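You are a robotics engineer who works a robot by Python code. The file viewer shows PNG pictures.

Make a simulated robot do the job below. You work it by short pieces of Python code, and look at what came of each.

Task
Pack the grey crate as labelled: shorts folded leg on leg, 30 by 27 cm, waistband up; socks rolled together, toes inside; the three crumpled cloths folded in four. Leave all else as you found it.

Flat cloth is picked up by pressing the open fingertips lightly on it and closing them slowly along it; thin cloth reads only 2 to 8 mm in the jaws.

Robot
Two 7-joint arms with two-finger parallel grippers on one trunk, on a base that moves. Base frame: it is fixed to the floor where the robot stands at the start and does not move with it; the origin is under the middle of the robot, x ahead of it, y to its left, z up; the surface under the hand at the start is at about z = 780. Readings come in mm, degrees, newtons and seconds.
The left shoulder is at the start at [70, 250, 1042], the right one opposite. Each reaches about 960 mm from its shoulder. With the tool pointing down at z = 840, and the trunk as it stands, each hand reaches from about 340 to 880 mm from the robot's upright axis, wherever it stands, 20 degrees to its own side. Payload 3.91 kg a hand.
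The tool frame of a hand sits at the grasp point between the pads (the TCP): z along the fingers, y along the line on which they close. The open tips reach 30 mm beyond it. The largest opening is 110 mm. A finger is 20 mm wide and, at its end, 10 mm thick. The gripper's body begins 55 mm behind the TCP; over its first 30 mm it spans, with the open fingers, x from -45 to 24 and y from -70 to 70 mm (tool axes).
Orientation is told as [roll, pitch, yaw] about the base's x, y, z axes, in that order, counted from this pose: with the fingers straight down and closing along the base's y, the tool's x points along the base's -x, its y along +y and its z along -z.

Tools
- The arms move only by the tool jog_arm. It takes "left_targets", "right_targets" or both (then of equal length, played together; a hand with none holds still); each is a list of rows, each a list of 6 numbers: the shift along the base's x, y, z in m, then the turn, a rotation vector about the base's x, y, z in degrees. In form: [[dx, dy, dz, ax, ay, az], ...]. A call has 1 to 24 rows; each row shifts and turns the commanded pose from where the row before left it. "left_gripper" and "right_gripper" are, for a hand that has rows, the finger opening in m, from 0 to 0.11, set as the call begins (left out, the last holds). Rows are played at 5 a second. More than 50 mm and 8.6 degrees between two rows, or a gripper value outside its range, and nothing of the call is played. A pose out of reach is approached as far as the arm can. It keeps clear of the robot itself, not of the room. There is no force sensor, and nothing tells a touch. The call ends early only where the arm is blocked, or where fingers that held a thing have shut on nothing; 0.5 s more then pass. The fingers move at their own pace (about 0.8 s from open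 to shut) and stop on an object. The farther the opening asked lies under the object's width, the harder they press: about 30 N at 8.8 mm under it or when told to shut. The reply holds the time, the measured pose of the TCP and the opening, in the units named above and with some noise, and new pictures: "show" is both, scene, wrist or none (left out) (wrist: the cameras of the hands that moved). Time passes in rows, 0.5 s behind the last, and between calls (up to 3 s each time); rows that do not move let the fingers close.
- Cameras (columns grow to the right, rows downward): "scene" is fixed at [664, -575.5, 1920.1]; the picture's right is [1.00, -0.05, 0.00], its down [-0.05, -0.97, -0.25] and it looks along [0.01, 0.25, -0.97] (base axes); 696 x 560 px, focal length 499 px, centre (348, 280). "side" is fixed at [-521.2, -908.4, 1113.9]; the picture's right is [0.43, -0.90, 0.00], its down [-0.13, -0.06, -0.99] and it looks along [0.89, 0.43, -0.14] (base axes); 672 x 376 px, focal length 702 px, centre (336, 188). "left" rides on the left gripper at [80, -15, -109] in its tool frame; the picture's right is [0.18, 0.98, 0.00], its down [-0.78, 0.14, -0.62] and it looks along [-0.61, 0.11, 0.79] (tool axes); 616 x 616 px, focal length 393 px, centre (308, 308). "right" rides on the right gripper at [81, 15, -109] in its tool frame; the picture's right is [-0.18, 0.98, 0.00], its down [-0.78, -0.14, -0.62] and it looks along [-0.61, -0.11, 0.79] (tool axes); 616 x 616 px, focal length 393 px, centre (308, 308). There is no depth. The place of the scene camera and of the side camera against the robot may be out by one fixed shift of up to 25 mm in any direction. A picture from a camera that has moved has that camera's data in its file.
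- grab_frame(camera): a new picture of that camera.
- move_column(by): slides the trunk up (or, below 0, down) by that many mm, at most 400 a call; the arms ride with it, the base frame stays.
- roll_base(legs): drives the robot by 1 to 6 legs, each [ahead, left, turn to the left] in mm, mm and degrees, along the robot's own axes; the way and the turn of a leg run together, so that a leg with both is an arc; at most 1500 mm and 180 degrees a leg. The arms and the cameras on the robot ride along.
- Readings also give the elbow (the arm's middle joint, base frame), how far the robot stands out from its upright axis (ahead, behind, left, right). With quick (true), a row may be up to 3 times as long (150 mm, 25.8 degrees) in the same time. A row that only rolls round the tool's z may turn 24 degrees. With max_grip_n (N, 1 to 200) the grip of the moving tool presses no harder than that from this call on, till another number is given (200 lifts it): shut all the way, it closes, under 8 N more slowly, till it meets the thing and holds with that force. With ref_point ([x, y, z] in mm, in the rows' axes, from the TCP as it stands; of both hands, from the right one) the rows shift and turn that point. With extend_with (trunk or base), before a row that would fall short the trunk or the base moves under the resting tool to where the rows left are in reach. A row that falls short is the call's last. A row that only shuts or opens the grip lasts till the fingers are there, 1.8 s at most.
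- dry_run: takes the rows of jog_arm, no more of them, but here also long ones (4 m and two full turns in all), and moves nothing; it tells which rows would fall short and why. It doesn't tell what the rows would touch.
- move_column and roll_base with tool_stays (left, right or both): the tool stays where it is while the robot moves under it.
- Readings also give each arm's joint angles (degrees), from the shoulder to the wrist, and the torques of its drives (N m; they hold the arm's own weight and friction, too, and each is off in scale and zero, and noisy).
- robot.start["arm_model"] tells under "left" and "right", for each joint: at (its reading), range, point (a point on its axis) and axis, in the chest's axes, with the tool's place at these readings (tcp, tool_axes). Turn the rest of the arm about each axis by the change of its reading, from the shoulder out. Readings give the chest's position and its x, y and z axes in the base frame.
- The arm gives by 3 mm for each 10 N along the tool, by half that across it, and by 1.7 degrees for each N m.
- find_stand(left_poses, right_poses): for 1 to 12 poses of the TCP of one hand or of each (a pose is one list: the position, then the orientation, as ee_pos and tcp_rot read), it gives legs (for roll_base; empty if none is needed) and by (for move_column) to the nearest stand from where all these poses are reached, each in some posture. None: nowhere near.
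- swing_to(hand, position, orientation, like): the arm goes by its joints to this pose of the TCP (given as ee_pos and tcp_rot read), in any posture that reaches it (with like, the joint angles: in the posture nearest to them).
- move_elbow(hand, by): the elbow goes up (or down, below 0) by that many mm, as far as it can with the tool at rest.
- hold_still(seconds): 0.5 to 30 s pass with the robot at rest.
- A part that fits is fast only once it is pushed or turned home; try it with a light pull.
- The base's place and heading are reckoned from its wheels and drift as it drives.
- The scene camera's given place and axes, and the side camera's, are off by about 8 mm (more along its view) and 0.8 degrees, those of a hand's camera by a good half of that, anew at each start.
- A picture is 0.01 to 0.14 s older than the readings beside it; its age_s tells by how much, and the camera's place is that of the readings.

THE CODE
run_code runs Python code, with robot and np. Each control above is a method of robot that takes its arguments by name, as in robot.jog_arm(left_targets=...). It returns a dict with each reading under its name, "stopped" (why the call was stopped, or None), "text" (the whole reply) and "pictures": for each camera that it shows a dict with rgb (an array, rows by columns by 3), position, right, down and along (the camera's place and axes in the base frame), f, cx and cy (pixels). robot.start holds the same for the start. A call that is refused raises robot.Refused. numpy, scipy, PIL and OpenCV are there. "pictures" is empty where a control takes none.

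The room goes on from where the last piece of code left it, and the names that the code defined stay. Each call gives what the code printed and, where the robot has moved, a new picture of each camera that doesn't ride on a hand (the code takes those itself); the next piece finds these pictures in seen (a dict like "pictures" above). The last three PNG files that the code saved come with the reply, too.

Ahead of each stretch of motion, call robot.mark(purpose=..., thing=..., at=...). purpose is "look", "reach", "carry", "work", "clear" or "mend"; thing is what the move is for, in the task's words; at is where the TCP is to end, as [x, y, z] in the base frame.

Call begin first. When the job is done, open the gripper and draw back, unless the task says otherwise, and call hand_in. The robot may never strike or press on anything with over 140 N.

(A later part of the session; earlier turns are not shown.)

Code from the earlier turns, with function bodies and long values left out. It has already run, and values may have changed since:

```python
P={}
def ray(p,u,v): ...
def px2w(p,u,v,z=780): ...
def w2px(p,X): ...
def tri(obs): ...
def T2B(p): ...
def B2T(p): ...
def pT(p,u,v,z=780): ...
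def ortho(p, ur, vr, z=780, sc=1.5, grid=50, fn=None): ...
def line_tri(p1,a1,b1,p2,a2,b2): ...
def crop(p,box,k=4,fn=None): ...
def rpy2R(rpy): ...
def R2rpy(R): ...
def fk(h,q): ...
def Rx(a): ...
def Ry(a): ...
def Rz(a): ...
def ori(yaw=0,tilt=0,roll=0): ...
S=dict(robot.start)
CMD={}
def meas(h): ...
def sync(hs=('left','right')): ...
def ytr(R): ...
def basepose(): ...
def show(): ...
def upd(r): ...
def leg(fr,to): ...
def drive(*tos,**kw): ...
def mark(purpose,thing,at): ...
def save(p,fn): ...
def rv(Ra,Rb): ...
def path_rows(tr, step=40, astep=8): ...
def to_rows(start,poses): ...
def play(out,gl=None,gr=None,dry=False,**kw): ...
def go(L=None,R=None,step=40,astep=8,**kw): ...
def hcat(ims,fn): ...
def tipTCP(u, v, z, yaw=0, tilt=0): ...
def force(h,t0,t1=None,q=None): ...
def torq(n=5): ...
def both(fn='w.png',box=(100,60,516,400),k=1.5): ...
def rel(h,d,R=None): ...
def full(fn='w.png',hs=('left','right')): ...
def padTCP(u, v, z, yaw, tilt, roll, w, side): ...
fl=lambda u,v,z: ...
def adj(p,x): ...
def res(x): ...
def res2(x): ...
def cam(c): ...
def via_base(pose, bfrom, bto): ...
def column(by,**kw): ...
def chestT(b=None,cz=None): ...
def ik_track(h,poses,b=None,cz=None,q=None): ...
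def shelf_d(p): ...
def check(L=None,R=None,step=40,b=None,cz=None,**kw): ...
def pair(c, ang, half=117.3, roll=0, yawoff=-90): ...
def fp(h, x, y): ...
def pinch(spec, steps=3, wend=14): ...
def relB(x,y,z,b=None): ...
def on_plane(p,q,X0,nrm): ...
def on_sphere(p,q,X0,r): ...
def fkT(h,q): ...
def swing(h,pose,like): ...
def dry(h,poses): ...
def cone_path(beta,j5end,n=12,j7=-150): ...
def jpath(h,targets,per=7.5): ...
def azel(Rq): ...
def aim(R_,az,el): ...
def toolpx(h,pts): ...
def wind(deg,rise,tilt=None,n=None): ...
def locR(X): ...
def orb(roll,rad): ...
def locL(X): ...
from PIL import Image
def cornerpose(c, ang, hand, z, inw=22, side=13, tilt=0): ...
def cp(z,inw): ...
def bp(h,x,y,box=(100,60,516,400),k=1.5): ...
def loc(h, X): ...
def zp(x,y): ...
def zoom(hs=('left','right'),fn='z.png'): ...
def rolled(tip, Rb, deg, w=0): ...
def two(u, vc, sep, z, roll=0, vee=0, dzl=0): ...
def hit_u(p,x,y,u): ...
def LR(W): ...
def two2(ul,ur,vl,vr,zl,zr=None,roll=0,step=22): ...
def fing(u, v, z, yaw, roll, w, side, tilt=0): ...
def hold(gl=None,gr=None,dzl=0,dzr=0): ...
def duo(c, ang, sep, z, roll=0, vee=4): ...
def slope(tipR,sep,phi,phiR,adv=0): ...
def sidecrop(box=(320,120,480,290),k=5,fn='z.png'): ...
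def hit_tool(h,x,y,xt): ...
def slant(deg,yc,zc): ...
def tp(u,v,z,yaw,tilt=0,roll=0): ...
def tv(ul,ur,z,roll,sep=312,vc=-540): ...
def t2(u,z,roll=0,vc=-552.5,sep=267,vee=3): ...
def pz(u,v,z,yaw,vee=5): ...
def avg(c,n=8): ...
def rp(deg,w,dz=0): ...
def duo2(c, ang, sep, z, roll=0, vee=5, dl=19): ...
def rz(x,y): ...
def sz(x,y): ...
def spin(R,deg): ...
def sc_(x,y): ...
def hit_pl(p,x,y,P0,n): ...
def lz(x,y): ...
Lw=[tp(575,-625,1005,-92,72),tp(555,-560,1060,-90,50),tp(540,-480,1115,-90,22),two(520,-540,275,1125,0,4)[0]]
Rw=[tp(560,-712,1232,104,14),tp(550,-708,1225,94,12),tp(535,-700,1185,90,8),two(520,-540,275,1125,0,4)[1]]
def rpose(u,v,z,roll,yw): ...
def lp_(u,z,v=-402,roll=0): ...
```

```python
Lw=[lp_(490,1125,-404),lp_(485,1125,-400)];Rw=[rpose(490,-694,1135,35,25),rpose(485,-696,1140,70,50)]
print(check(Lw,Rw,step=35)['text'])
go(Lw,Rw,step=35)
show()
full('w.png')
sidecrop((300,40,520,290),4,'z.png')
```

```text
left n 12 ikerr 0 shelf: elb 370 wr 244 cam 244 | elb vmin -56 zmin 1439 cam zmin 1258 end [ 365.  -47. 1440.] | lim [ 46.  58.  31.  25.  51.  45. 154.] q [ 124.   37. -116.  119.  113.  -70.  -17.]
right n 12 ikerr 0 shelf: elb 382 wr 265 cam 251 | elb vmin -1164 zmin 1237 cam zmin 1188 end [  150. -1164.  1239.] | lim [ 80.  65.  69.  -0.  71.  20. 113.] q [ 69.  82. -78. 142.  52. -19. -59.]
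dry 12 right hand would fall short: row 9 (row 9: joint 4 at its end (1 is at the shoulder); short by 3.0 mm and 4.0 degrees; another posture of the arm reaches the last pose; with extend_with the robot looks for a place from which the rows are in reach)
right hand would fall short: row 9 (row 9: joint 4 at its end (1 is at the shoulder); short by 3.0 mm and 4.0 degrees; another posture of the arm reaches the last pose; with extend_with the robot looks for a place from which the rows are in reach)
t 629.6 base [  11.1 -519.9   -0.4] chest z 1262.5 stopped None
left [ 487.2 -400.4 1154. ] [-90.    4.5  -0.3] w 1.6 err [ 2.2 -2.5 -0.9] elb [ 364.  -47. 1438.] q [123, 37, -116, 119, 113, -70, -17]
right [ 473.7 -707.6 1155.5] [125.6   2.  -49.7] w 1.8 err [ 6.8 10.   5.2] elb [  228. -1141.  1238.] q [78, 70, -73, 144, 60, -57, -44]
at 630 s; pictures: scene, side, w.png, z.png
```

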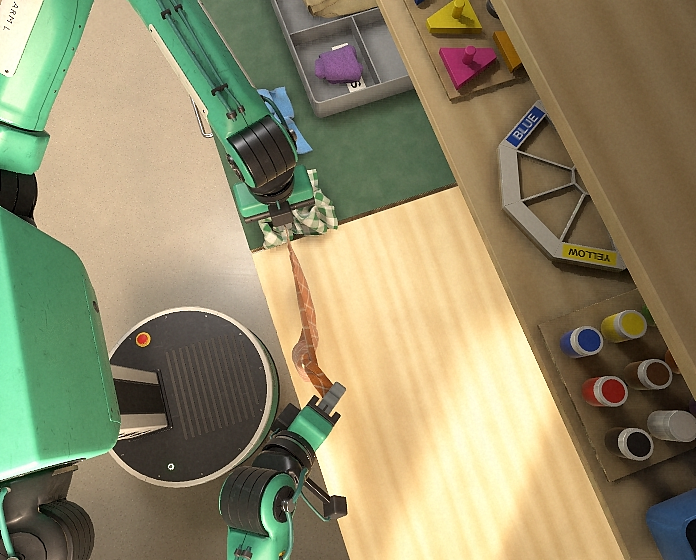

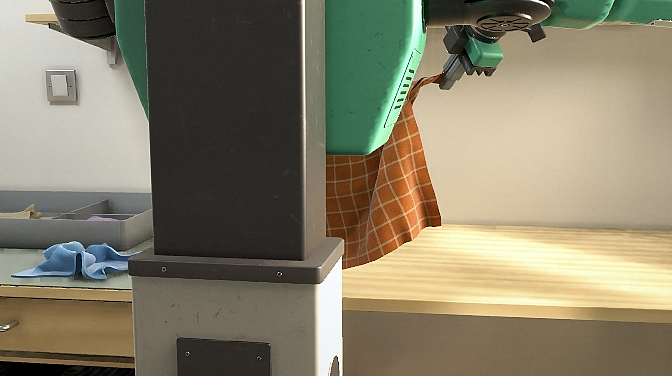

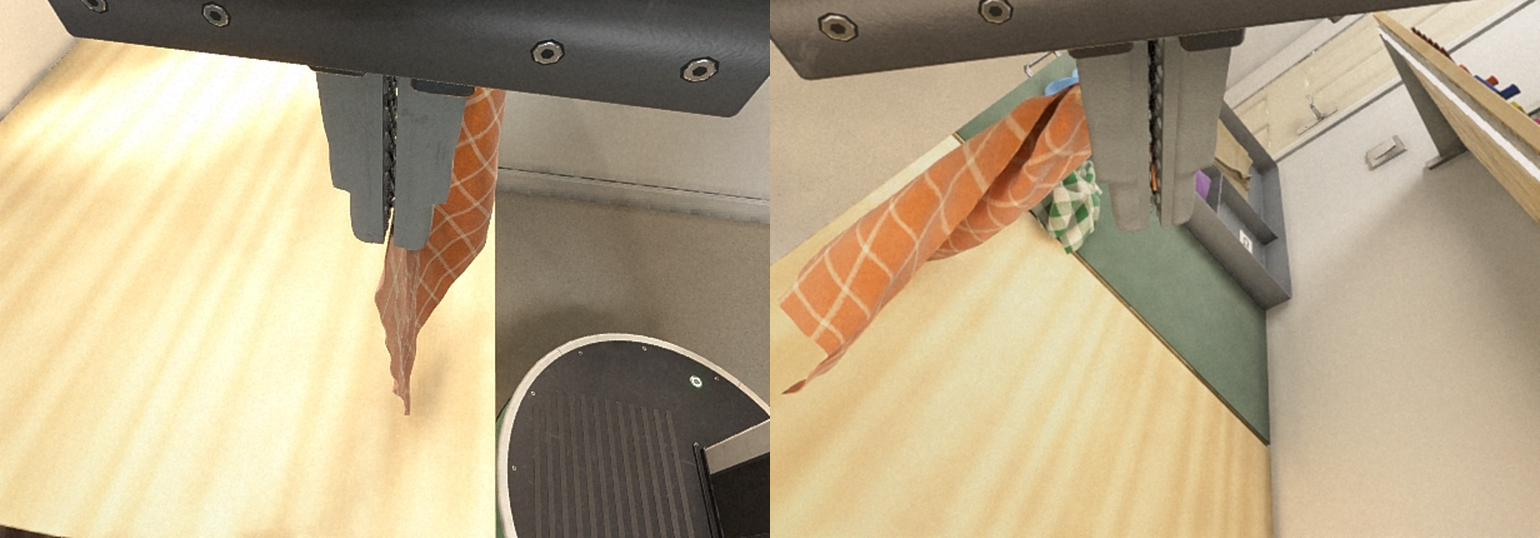

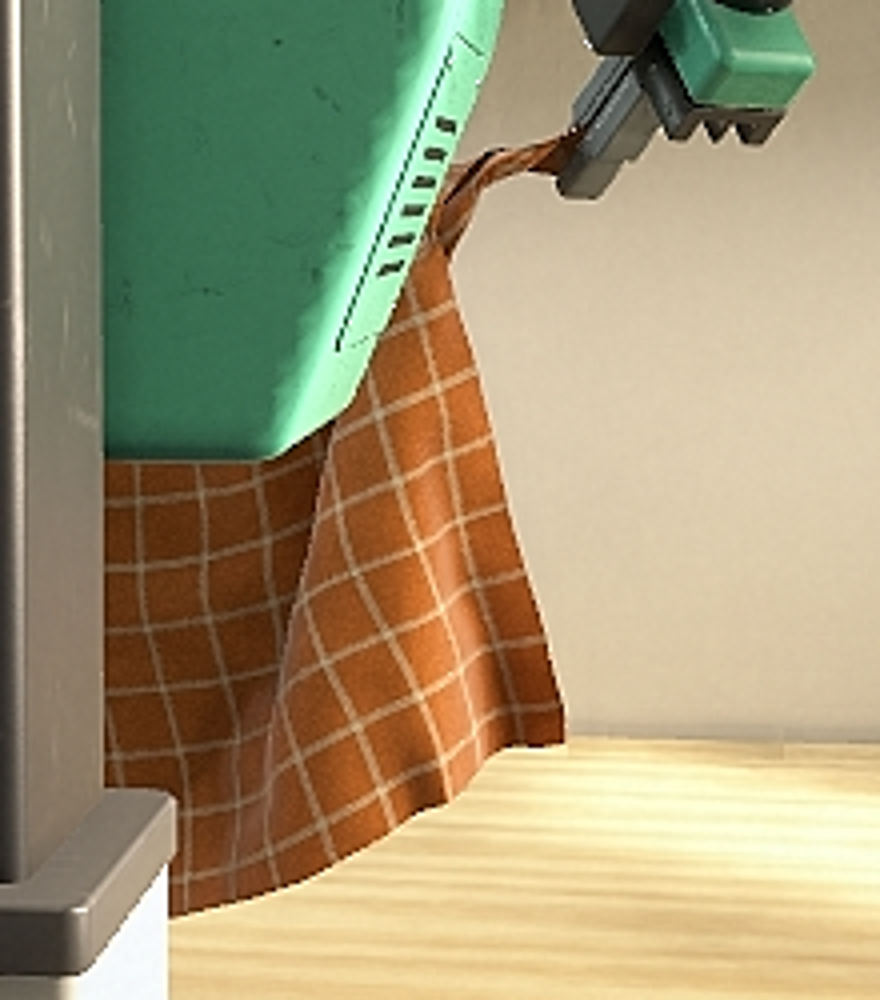

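```python
sync()
A=avg('right',4);B=(255*(A/255)**0.75).astype(np.uint8)
J=Image.fromarray(B).crop((330,190,530,390)).rotate(180).resize((800,800),Image.BICUBIC)
A=avg('side',8);B=(255*(A/255)**0.6).astype(np.uint8)
I=Image.fromarray(B).crop((390,55,460,125)).resize((800,800),Image.BICUBIC)
hcat([I,J],'z.png')
A=avg('scene',8);Image.fromarray(A.astype(np.uint8)).crop((275,300,365,420)).resize((750,1000),Image.BICUBIC).save('s.png')
```

```text
at 630 s; pictures: z.png, s.png
```

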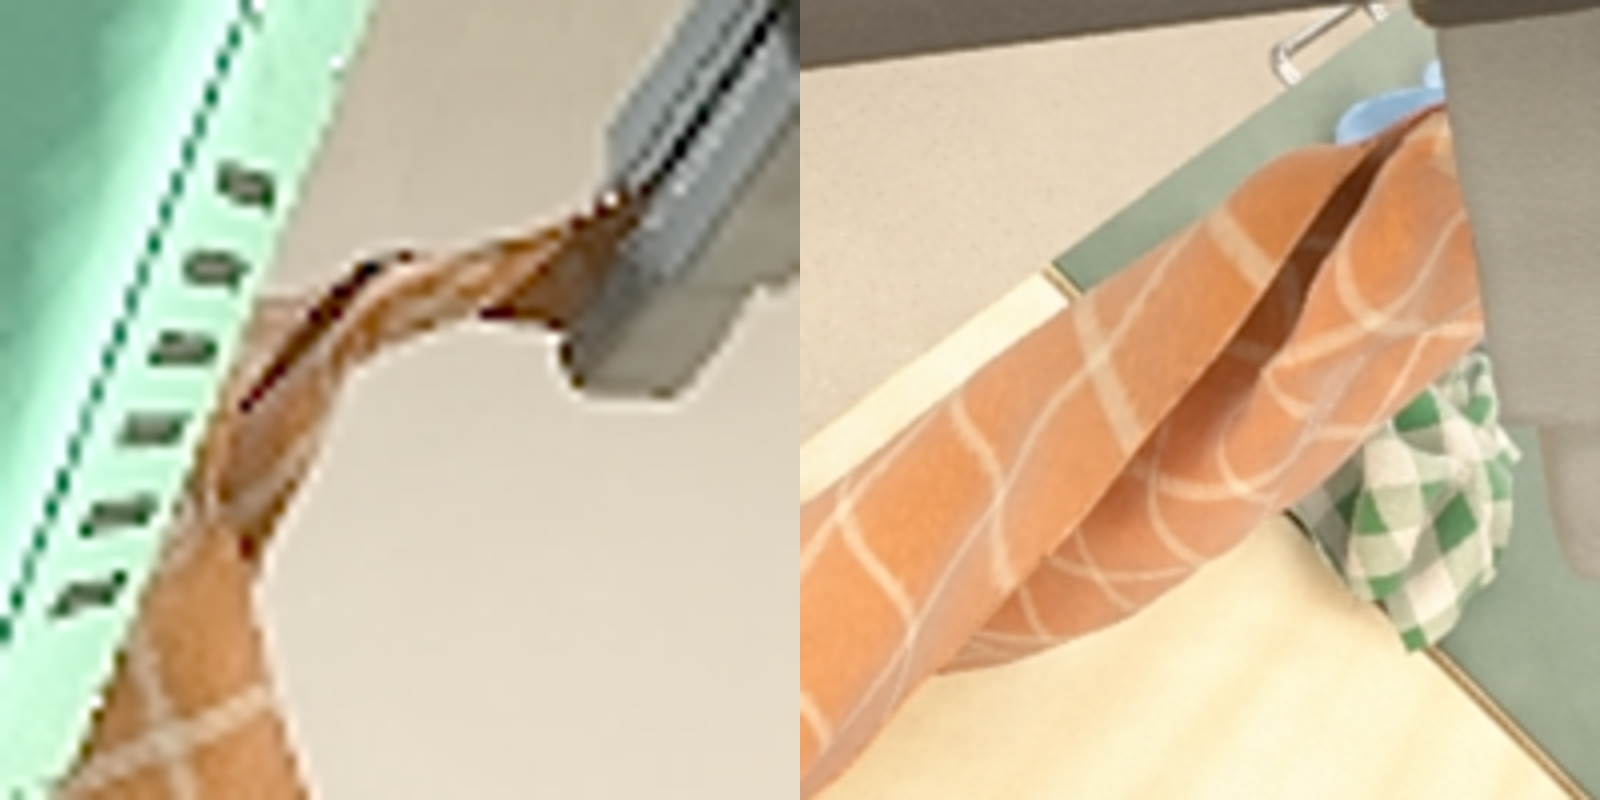

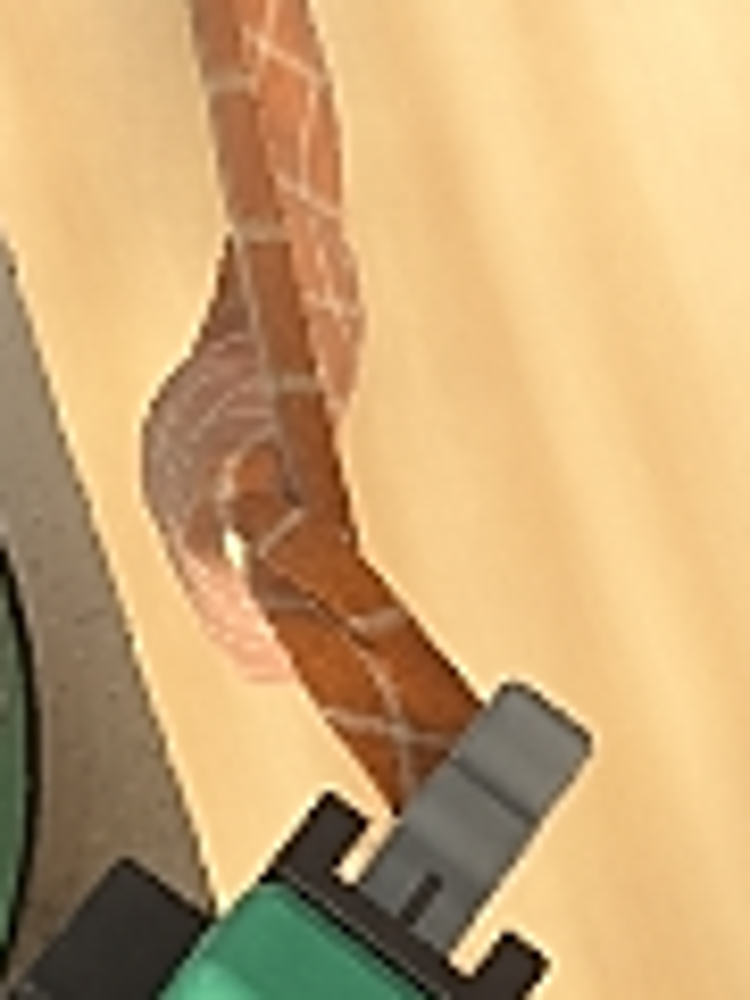

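```python
mark('work','orange cloth',(700,-548,950))
Lw=[lp_(550,1075,-400),lp_(700,935,-397)];Rw=[rpose(550,-698,1075,58,45),rpose(700,-703,935,58,55)]
t=check(Lw,Rw,step=30)['text'];print(t)
if t.startswith('every'):
    go(Lw,Rw,step=30)
    show()
    full('w.png')
    ortho(cam('scene'),(400,850),(-780,-320),778,2,50,'z.png')
```

```text
left n 10 ikerr 0 shelf: elb 282 wr 108 cam 171 | elb vmin -141 zmin 1301 cam zmin 1068 end [ 460. -141. 1301.] | lim [ 49.  45.  26.  29.  53.  46. 129.] q [  97.   22. -120.   75.  108.  -63.  -43.]
right n 10 ikerr 0 shelf: elb 443 wr 258 cam 225 | elb vmin -1143 zmin 1153 cam zmin 1009 end [  313. -1077.  1153.] | lim [96. 75. 55.  4. 57. 66. 43.] q [  64.   52.  -86.   92.  107.  -21. -129.]
dry 10 every row is in reach
every row is in reach
t 632.9 base [  11.1 -519.9   -0.4] chest z 1262.2 stopped None
left [ 699.5 -397.   963.9] [-90.7   3.9   0.1] w 1.6 err [-0.5 -2.1 -1. ] elb [ 459. -137. 1305.] q [98, 22, -120, 76, 107, -62, -42]
right [ 684.9 -721.5  950.5] [144.8   0.2 -58.2] w 1.9 err [-0.5  2.3 -0.4] elb [  311. -1079.  1156.] q [65, 53, -86, 94, 106, -20, -127]
at 633 s; pictures: scene, side, w.png, z.png
```

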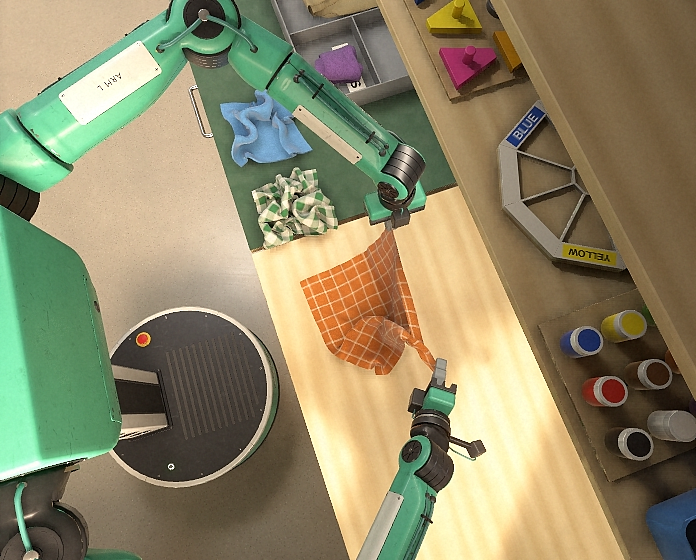

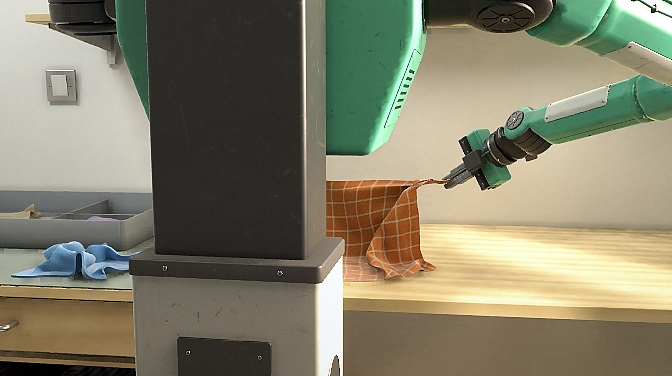

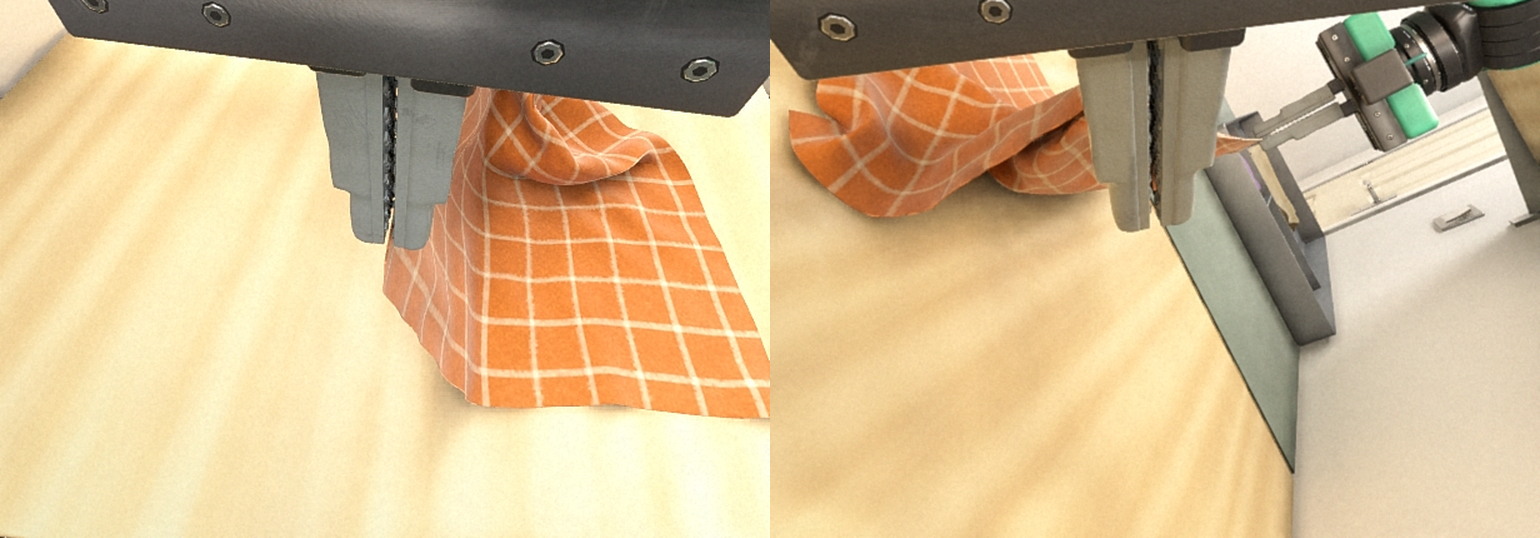

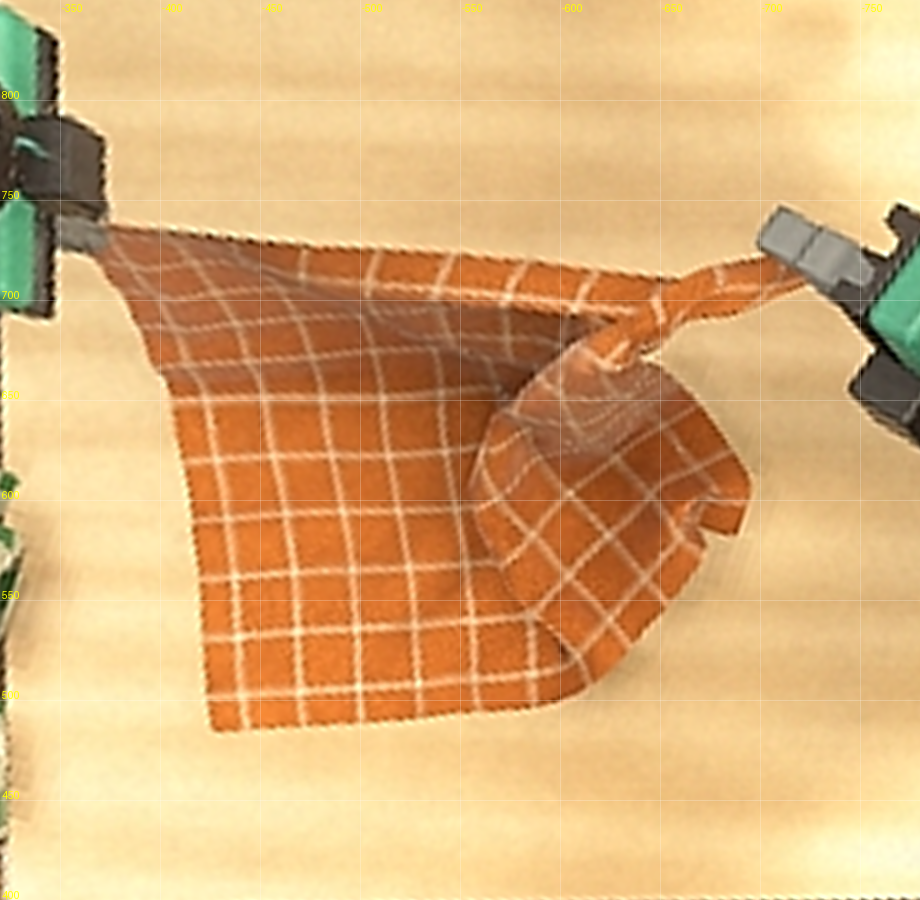

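```python
Lw=[lp_(760,872,-397),lp_(795,830,-397)];Rw=[rpose(765,-698,875,55,50),rpose(805,-690,835,50,45)]
t=check(Lw,Rw,step=26)['text'];print(t)
if t.startswith('every'):
    go(Lw,Rw,step=26)
    ortho(cam('scene'),(400,880),(-780,-320),778,2,50,'s.png')
    mark('clear','orange cloth',(790,-760,900))
    hold(None,24)
    go(None,[rpose(822,-722,850,42,35),rpose(780,-770,880,20,15)],step=30)
    show()
    full('w.png')
    ortho(cam('scene'),(400,880),(-780,-320),778,2,50,'z.png')
```

```text
left n 7 ikerr 0 shelf: elb 268 wr 126 cam 211 | elb vmin -252 zmin 1186 cam zmin 963 end [ 476. -252. 1186.] | lim [ 75.  29.  27.  30.  51.  49. 106.] q [  80.    6. -117.   32.  113.  -66.  -66.]
right n 7 ikerr 0 shelf: elb 380 wr 261 cam 269 | elb vmin -1065 zmin 1120 cam zmin 924 end [ 390. -980. 1120.] | lim [105.  57.  56.  55.  56.  94.  41.] q [  65.   34.  -91.   65.  104.  -21. -123.]
dry 7 every row is in reach
every row is in reach
t 637.8 base [  11.1 -519.9   -0.4] chest z 1261.7 stopped None
left [ 795.3 -394.5  859.6] [-90.4   3.6   0.3] w 1.6 err [ 0.3  0.5 -0.3] elb [ 476. -241. 1192.] q [81, 7, -117, 36, 111, -65, -64]
right [ 769.  -773.3  908.5] [104.9  -0.  -19.7] w 23.8 err [-1.1 -0.7  0.3] elb [ 421. -979. 1241.] q [88, 34, -114, 72, 86, -48, -62]
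at 638 s; pictures: scene, side, s.png, w.png, z.png
```

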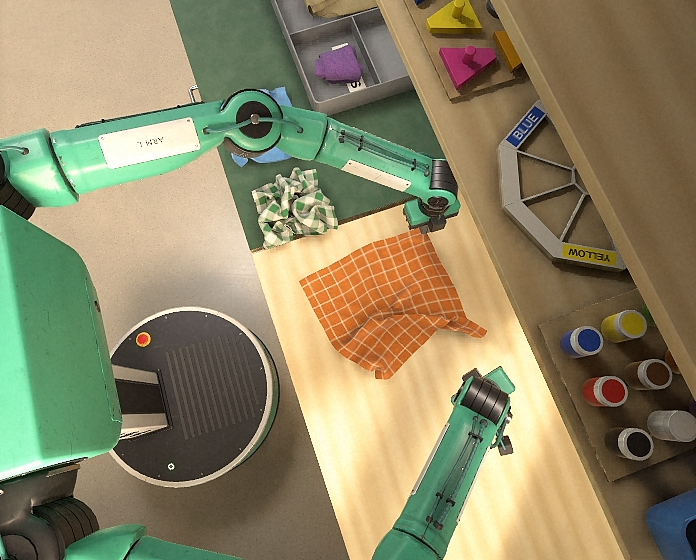

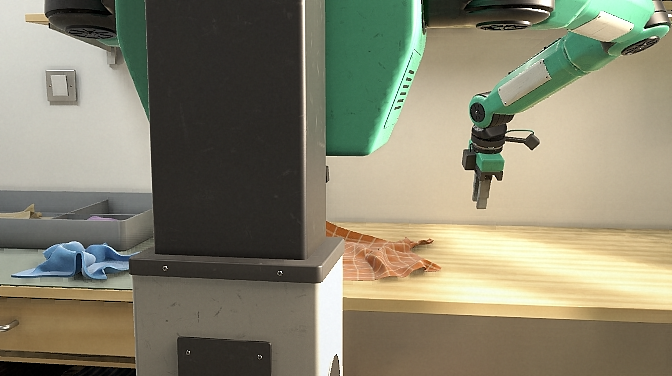

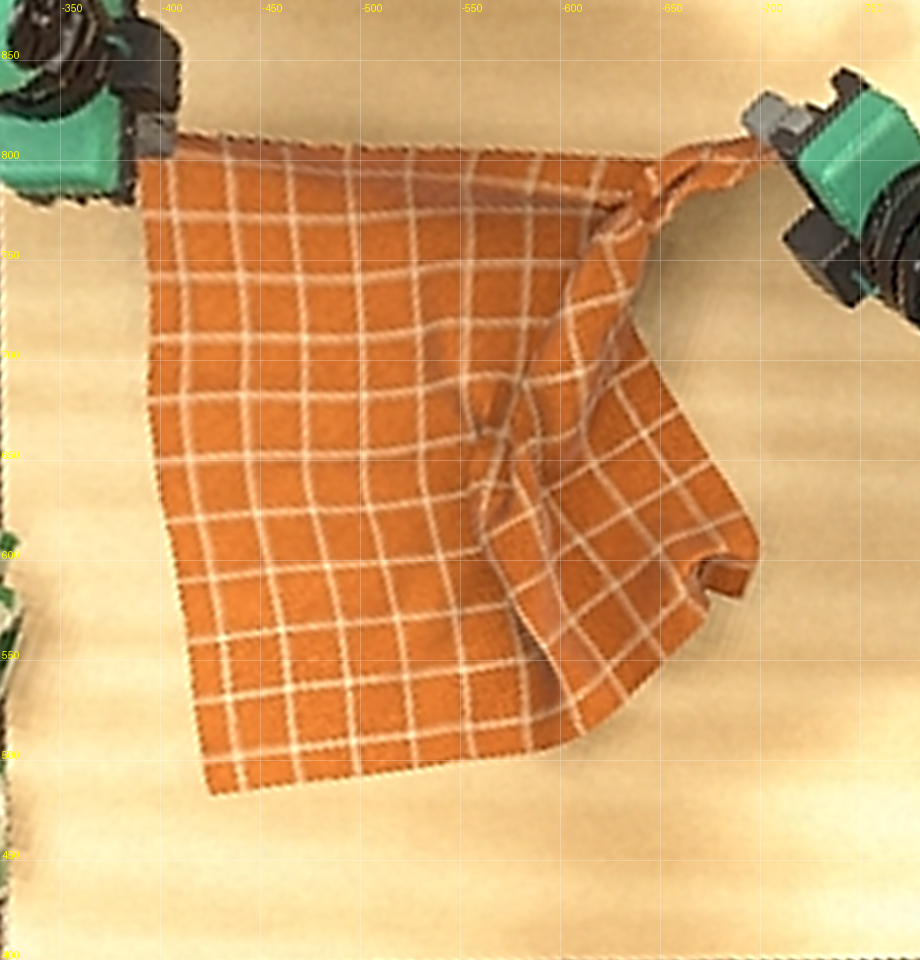

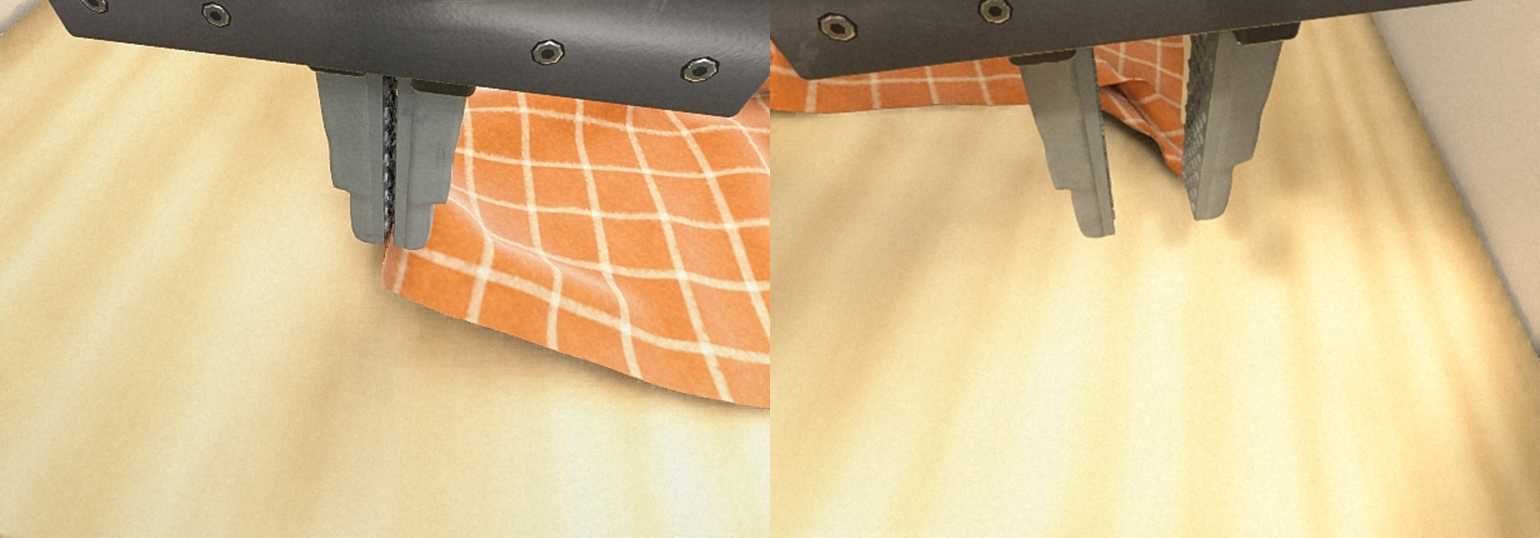

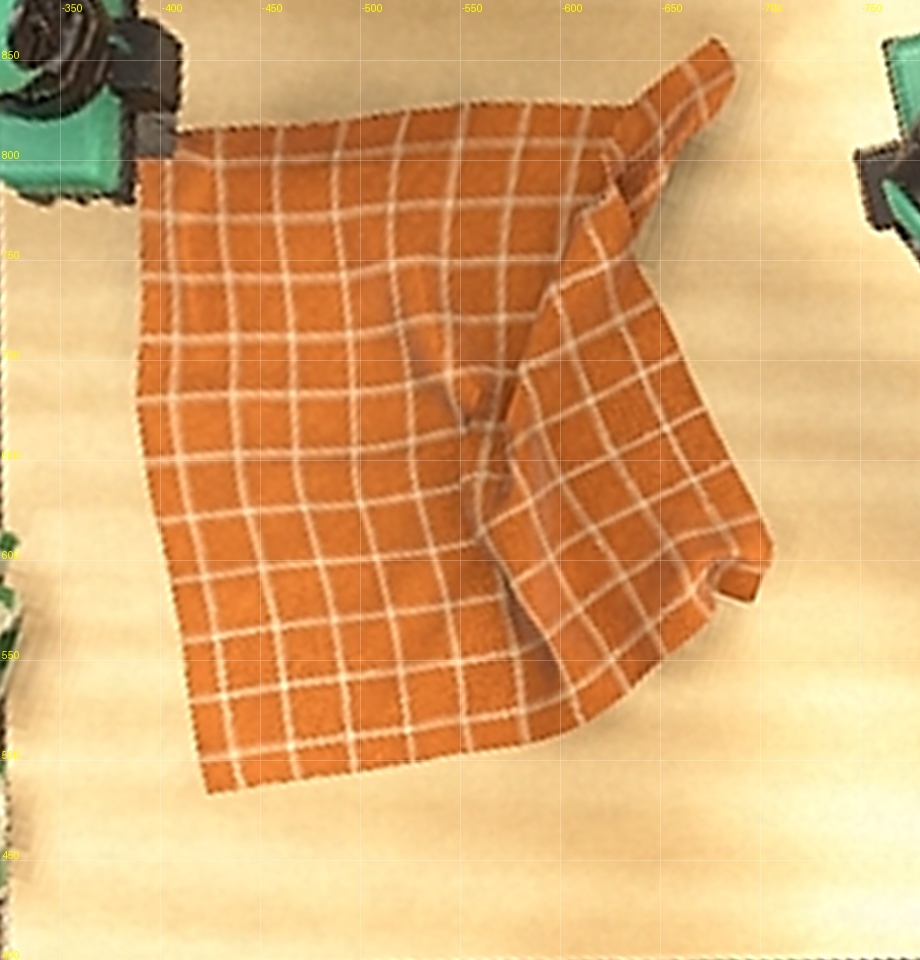

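```python
def avgp(c,n=8):
    A=avg(c,n);p=dict(P[c]);p['rgb']=np.clip(255*(A/255)**0.8,0,255).astype(np.uint8);return p
p=avgp('scene',10)
I=ortho(p,(700,880),(-720,-560),785,5,0)
p=avgp('right',3)
J=Image.fromarray(p['rgb']).crop((250,270,410,410)).rotate(180).resize((800,700),Image.BICUBIC)
hcat([I,J],'z.png')
p=avgp('side',8)
Image.fromarray(p['rgb']).crop((340,220,450,290)).resize((1320,840),Image.BICUBIC).save('s.png')
```

```text
at 638 s; pictures: z.png, s.png
```

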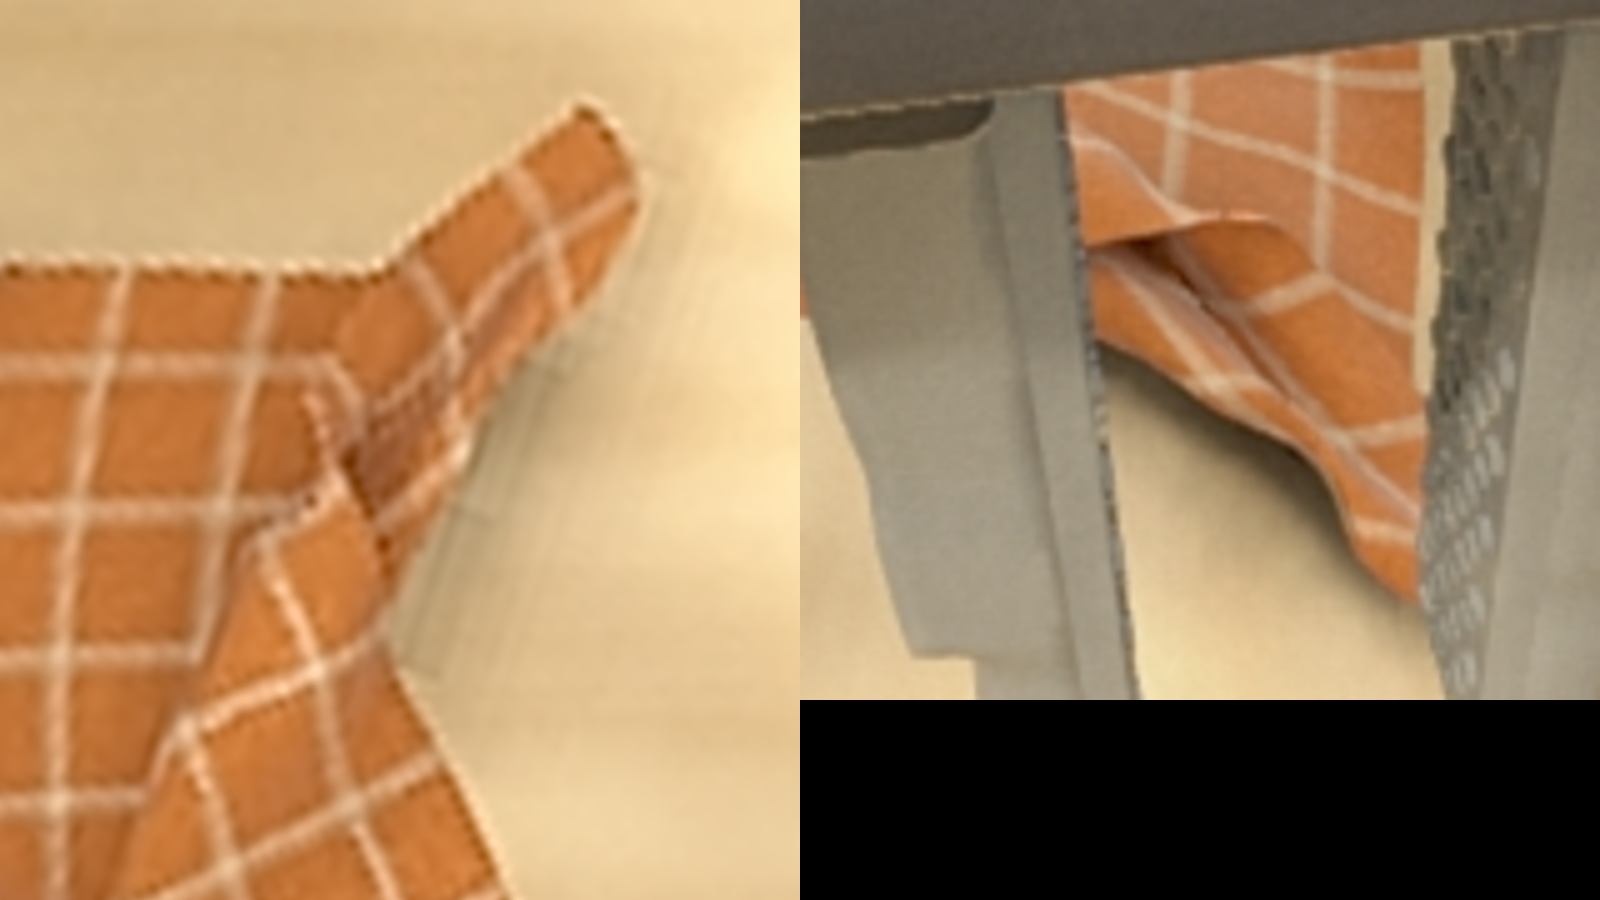

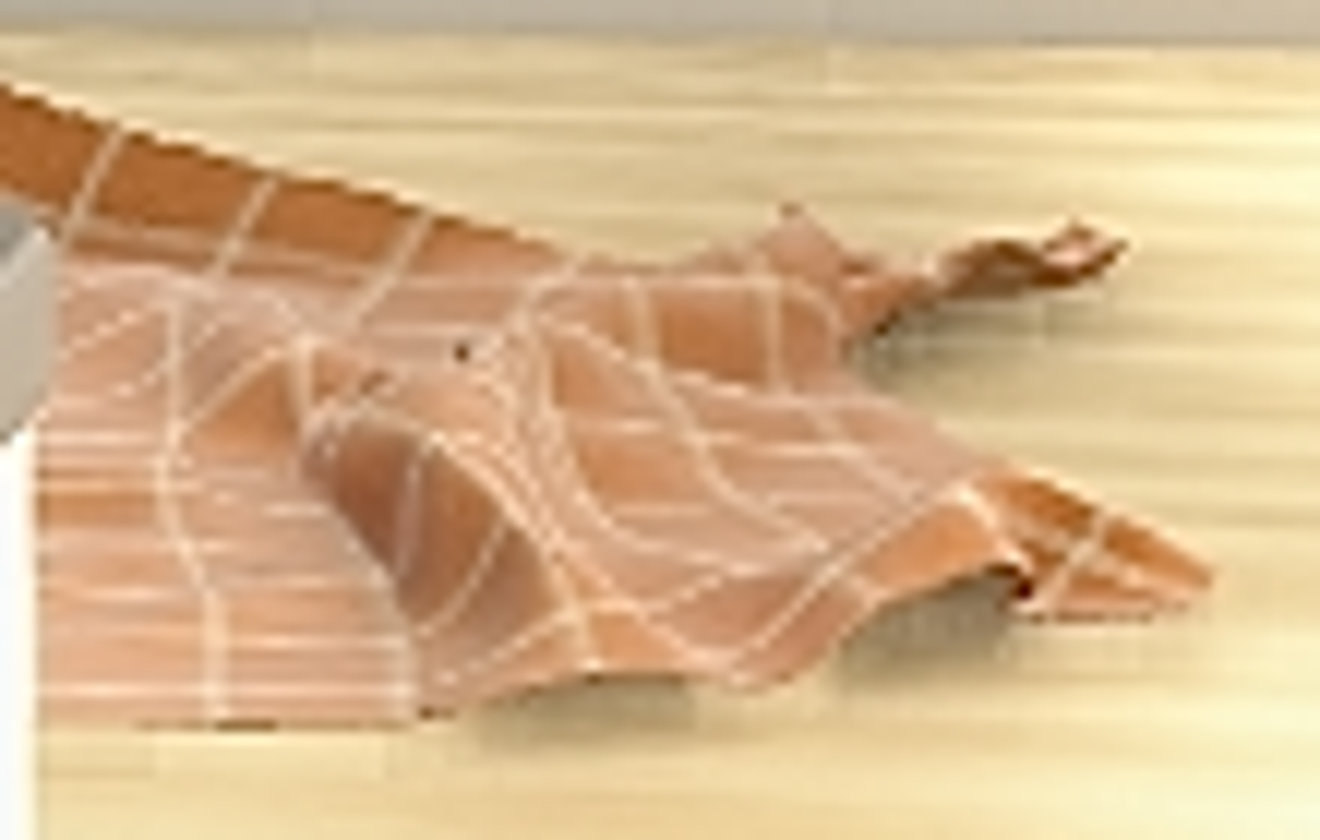

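```python
mark('mend','orange cloth',(693,-635,808))
go(None,[tp(720,-690,845,110,0,8),tp(693,-635,802,116)],step=32,gr=44)
show()
I=Image.fromarray(cam('right')['rgb']).crop((0,0,616,430)).rotate(180).resize((924,645),Image.LANCZOS)
J=ortho(P['right'],(600,830),(-720,-540),780,2.8,25)
hcat([I,J],'w.png')
```

```text
t 640.3 base [  11.1 -519.9   -0.4] chest z 1262.4 stopped None
left [ 795.3 -394.2  859.6] [-90.3   3.7   0.3] w 1.6 err [ 0.3  0.7 -0.3] elb [ 476. -241. 1193.] q [81, 7, -117, 36, 111, -65, -64]
right [ 693.  -636.9  832.2] [116.1   0.2   0.1] w 43.8 err [ 0.  -1.9  0.2] elb [ 460. -875. 1196.] q [81, 18, -114, 66, 93, -62, -66]
at 640 s; pictures: scene, side, w.png
```

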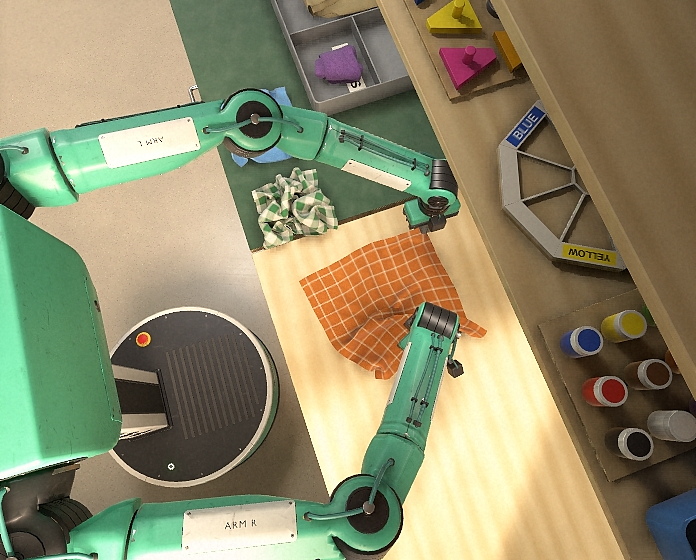

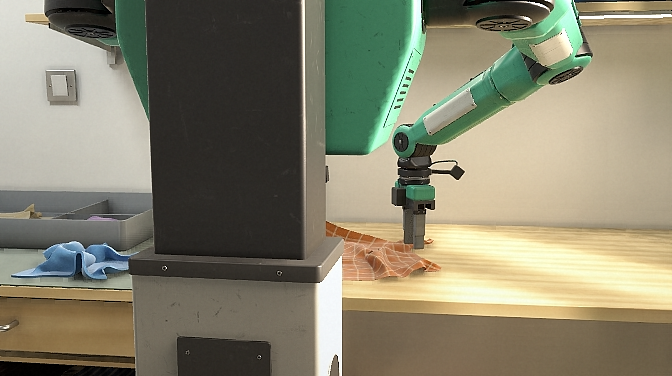

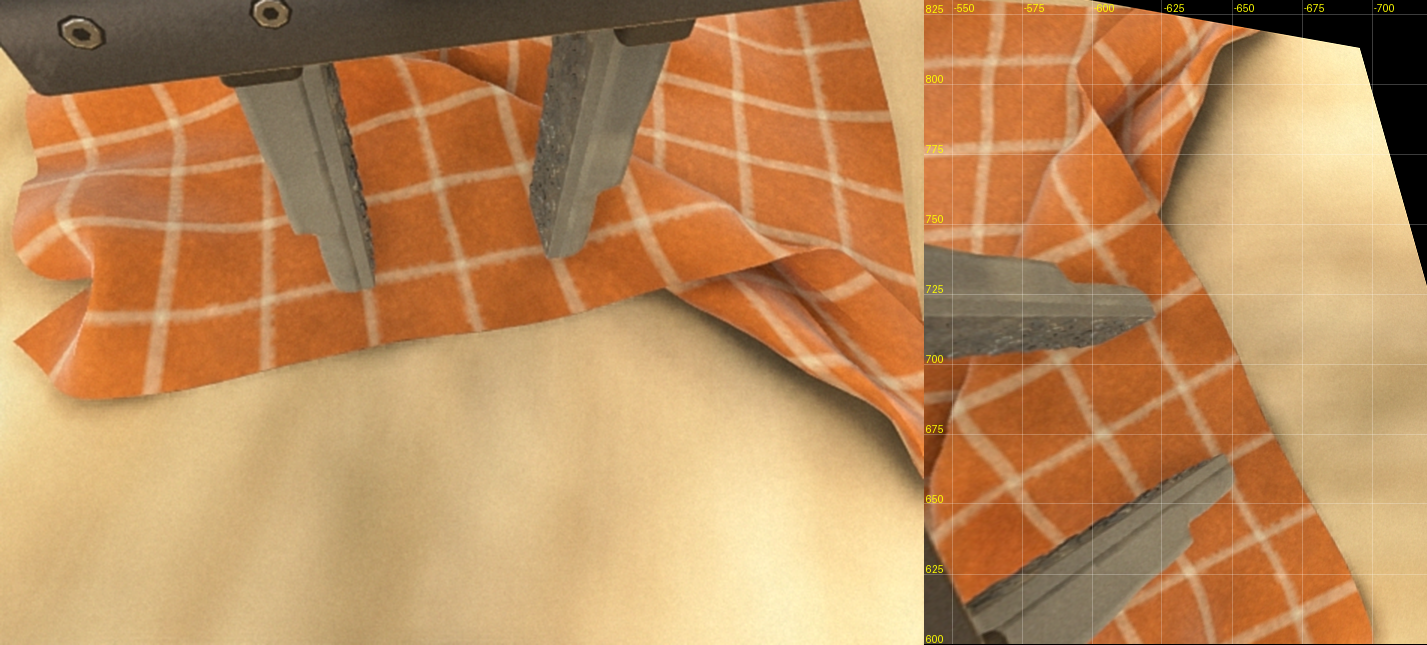

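```python
go(None,[tp(692,-637,786,116),tp(692,-637,778.0,116)+(8,)],step=15)
hold(None,30);hold(None,16);hold(None,0)
print(S['right_grip_width'])
if S['right_grip_width']>1.2:
    go([lp_(785,822,-397)],[tp(690,-645,806,116),],step=14)
    go(None,[tp(690,-690,815,112)],step=14)
show()
full('w.png')
ortho(cam('scene'),(400,880),(-780,-320),778,2,50,'z.png')
```

```text
2.1
t 648.1 base [  11.1 -519.9   -0.4] chest z 1262.5 stopped None
left [ 785.5 -394.5  851.5] [-90.4   3.7   0.3] w 1.6 err [ 0.5  0.4 -0.4] elb [ 475. -231. 1193.] q [81, 8, -117, 39, 110, -63, -62]
right [ 689.3 -690.6  844.9] [111.9  -0.1   0.2] w 2.1 err [-0.7 -0.6 -0.1] elb [ 449. -917. 1212.] q [83, 24, -115, 71, 93, -62, -64]
at 648 s; pictures: scene, side, w.png, z.png
```

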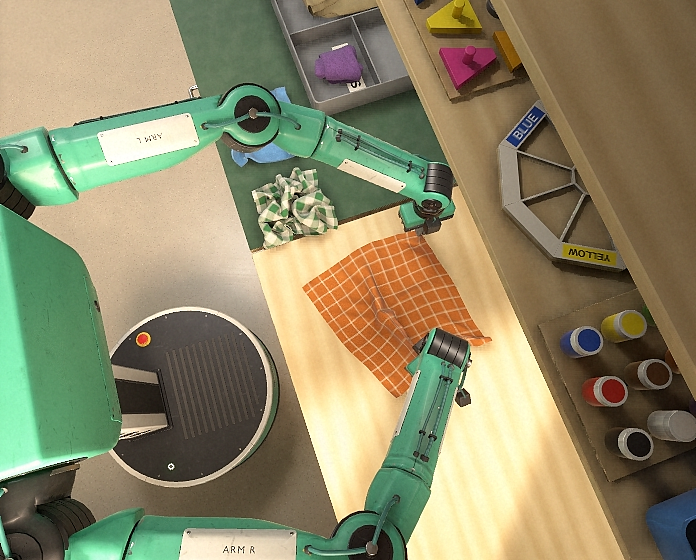

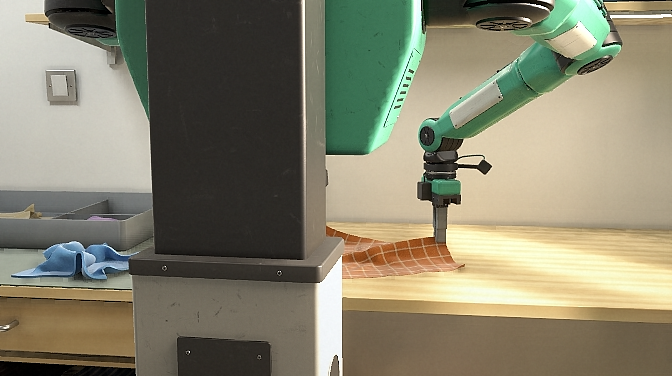

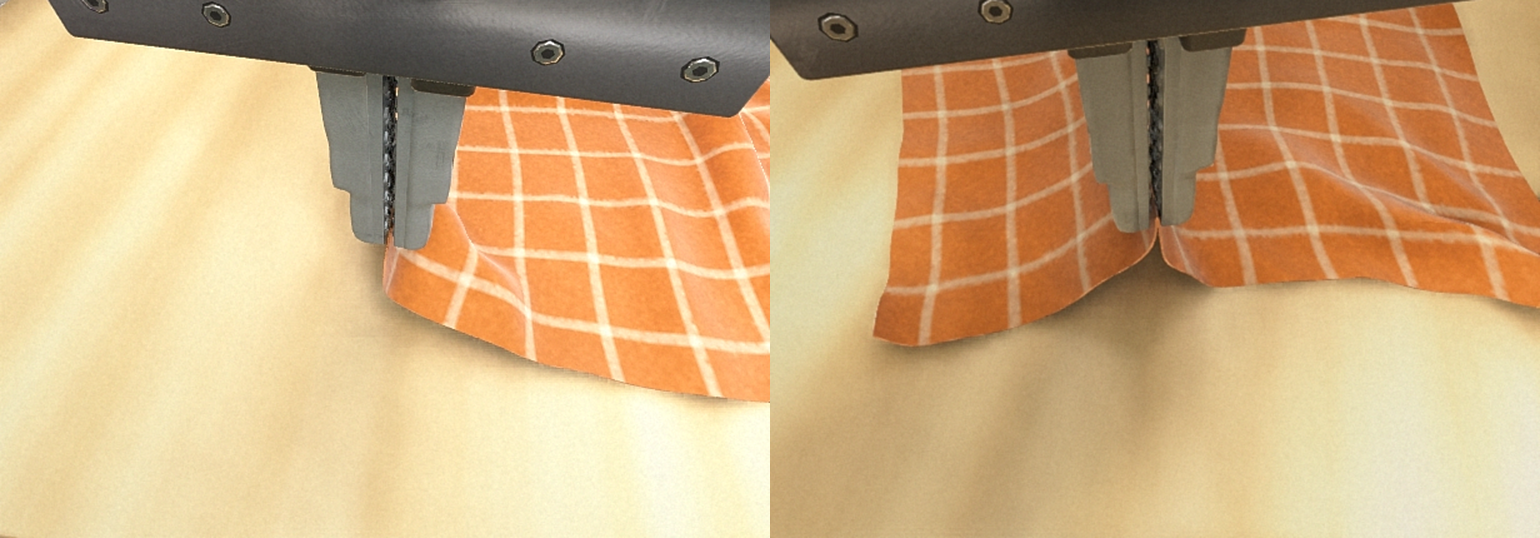

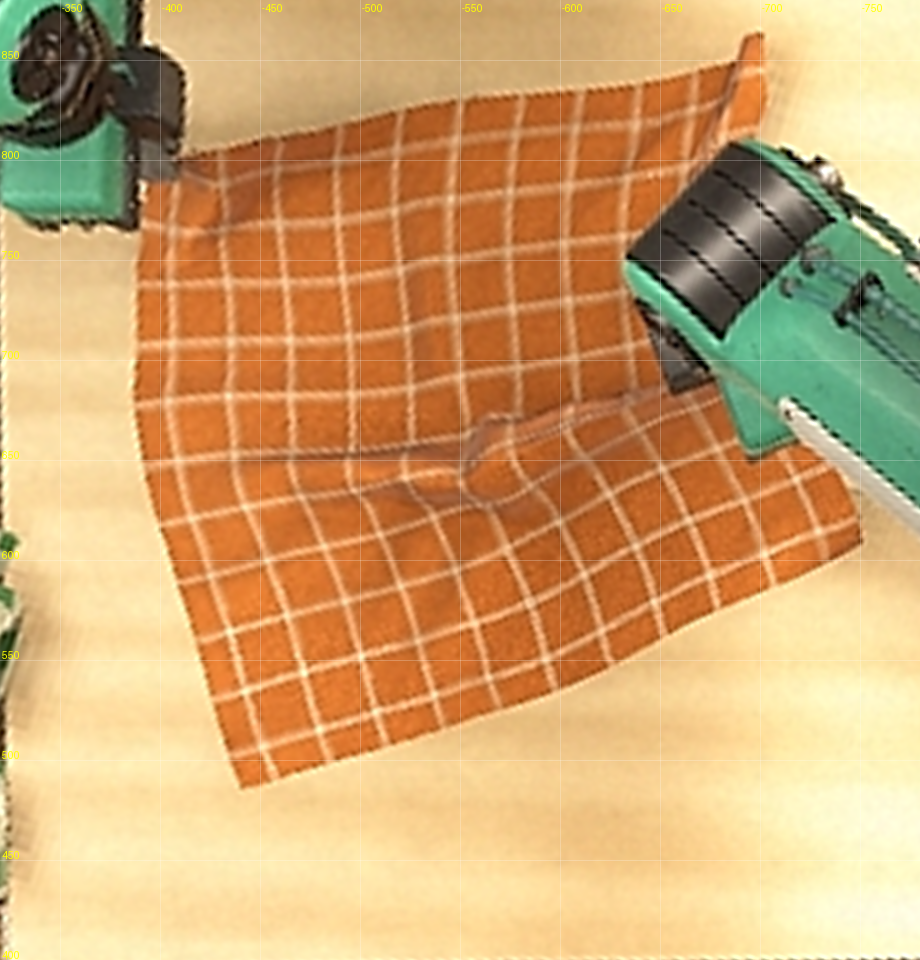

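```python
go([lp_(790,808,-396,-5),lp_(797,796,-396,-8)],[tp(676,-696,800,104),tp(664,-698,780,100)],step=14)
go([lp_(800,796,-396,-8)],[tp(660,-698,778.8,100)],gl=14,gr=26)
go([lp_(815,806,-396,-2)],[tp(660,-698,778.4,100)],gr=56)
mark('clear','orange cloth',(700,-550,880))
go([lp_(815,830,-396,0),tp(720,-380,850,-90)],[tp(660,-698,800,100),tp(680,-740,850,98)],step=30,gl=48)
show()
ortho(cam('scene'),(400,880),(-780,-320),778,2,50,'z.png')
full('w.png')
```

```text
ABORT ['left'] clock: 654.1
left_ee_pos: [787.3, -166.1, 892.5]
left_tcp_rot: [3.1, 0.2, -74.2]
left_grip_width: 47.7
left_joint angles: [93.3, 19.1, -125.6, 72.0, 102.2, -56.5, -40.8]
left_joint torques: [28.76, -0.3, 8.34, -2.41, 0.21, 0.05, 0.0]
left_elbow: [490.9, -20.1, 1274.1]
right_ee_pos: [864.4, -519.4, 890.7]
right_tcp_rot: [0.3, -0.2, 116.3]
right_grip_width: 56.2
right_joint angles: [87.7, 31.1, -114.3, 76.9, 94.2, -64.6, -55.2]
right_joint torques: [25.45, -0.36, 8.61, -1.15, -0.14, 0.14, 0.21]
right_elbow: [681.0, -804.0, 1241.0]
left joints allow a turn about the tool's z of: [130.0, -220.0]
r
t 654.1 base [  11.1 -519.9   -0.4] chest z 1263.1 stopped None
left [ 709.7 -379.2  892.5] [-90.4  -0.2   3.1] w 47.7 err [-10.3   0.8  12.5] elb [ 466. -156. 1274.] q [93, 19, -126, 72, 102, -56, -41]
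right [ 685.2 -739.9  890.7] [100.1   0.2   0.3] w 56.2 err [ 5.2  0.1 10.7] elb [ 430. -962. 1241.] q [88, 31, -114, 77, 94, -65, -55]
Traceback (most recent call last):
  File "code220", line 5, in <module>
    go([lp_(815,830,-396,0),tp(720,-380,850,-90)],[tp(660,-698,800,100),tp(680,-740,850,98)],step=30,gl=48)
    ~~^^^^^^^^^^^^^^^^^^^^^^^^^^^^^^^^^^^^^^^^^^^^^^^^^^^^^^^^^^^^^^^^^^^^^^^^^^^^^^^^^^^^^^^^^^^^^^^^^^^^^
  File "code8", line 43, in go
    return play(path_rows(tr,step,astep),**kw)
  File "code8", line 37, in play
    print('ABORT',bad,r['text'][:600]);show();sync(hs);raise RuntimeError('move ended early')
                                                       ^^^^^^^^^^^^^^^^^^^^^^^^^^^^^^^^^^^^^^
RuntimeError: move ended early
at 654 s; pictures: scene, side
```

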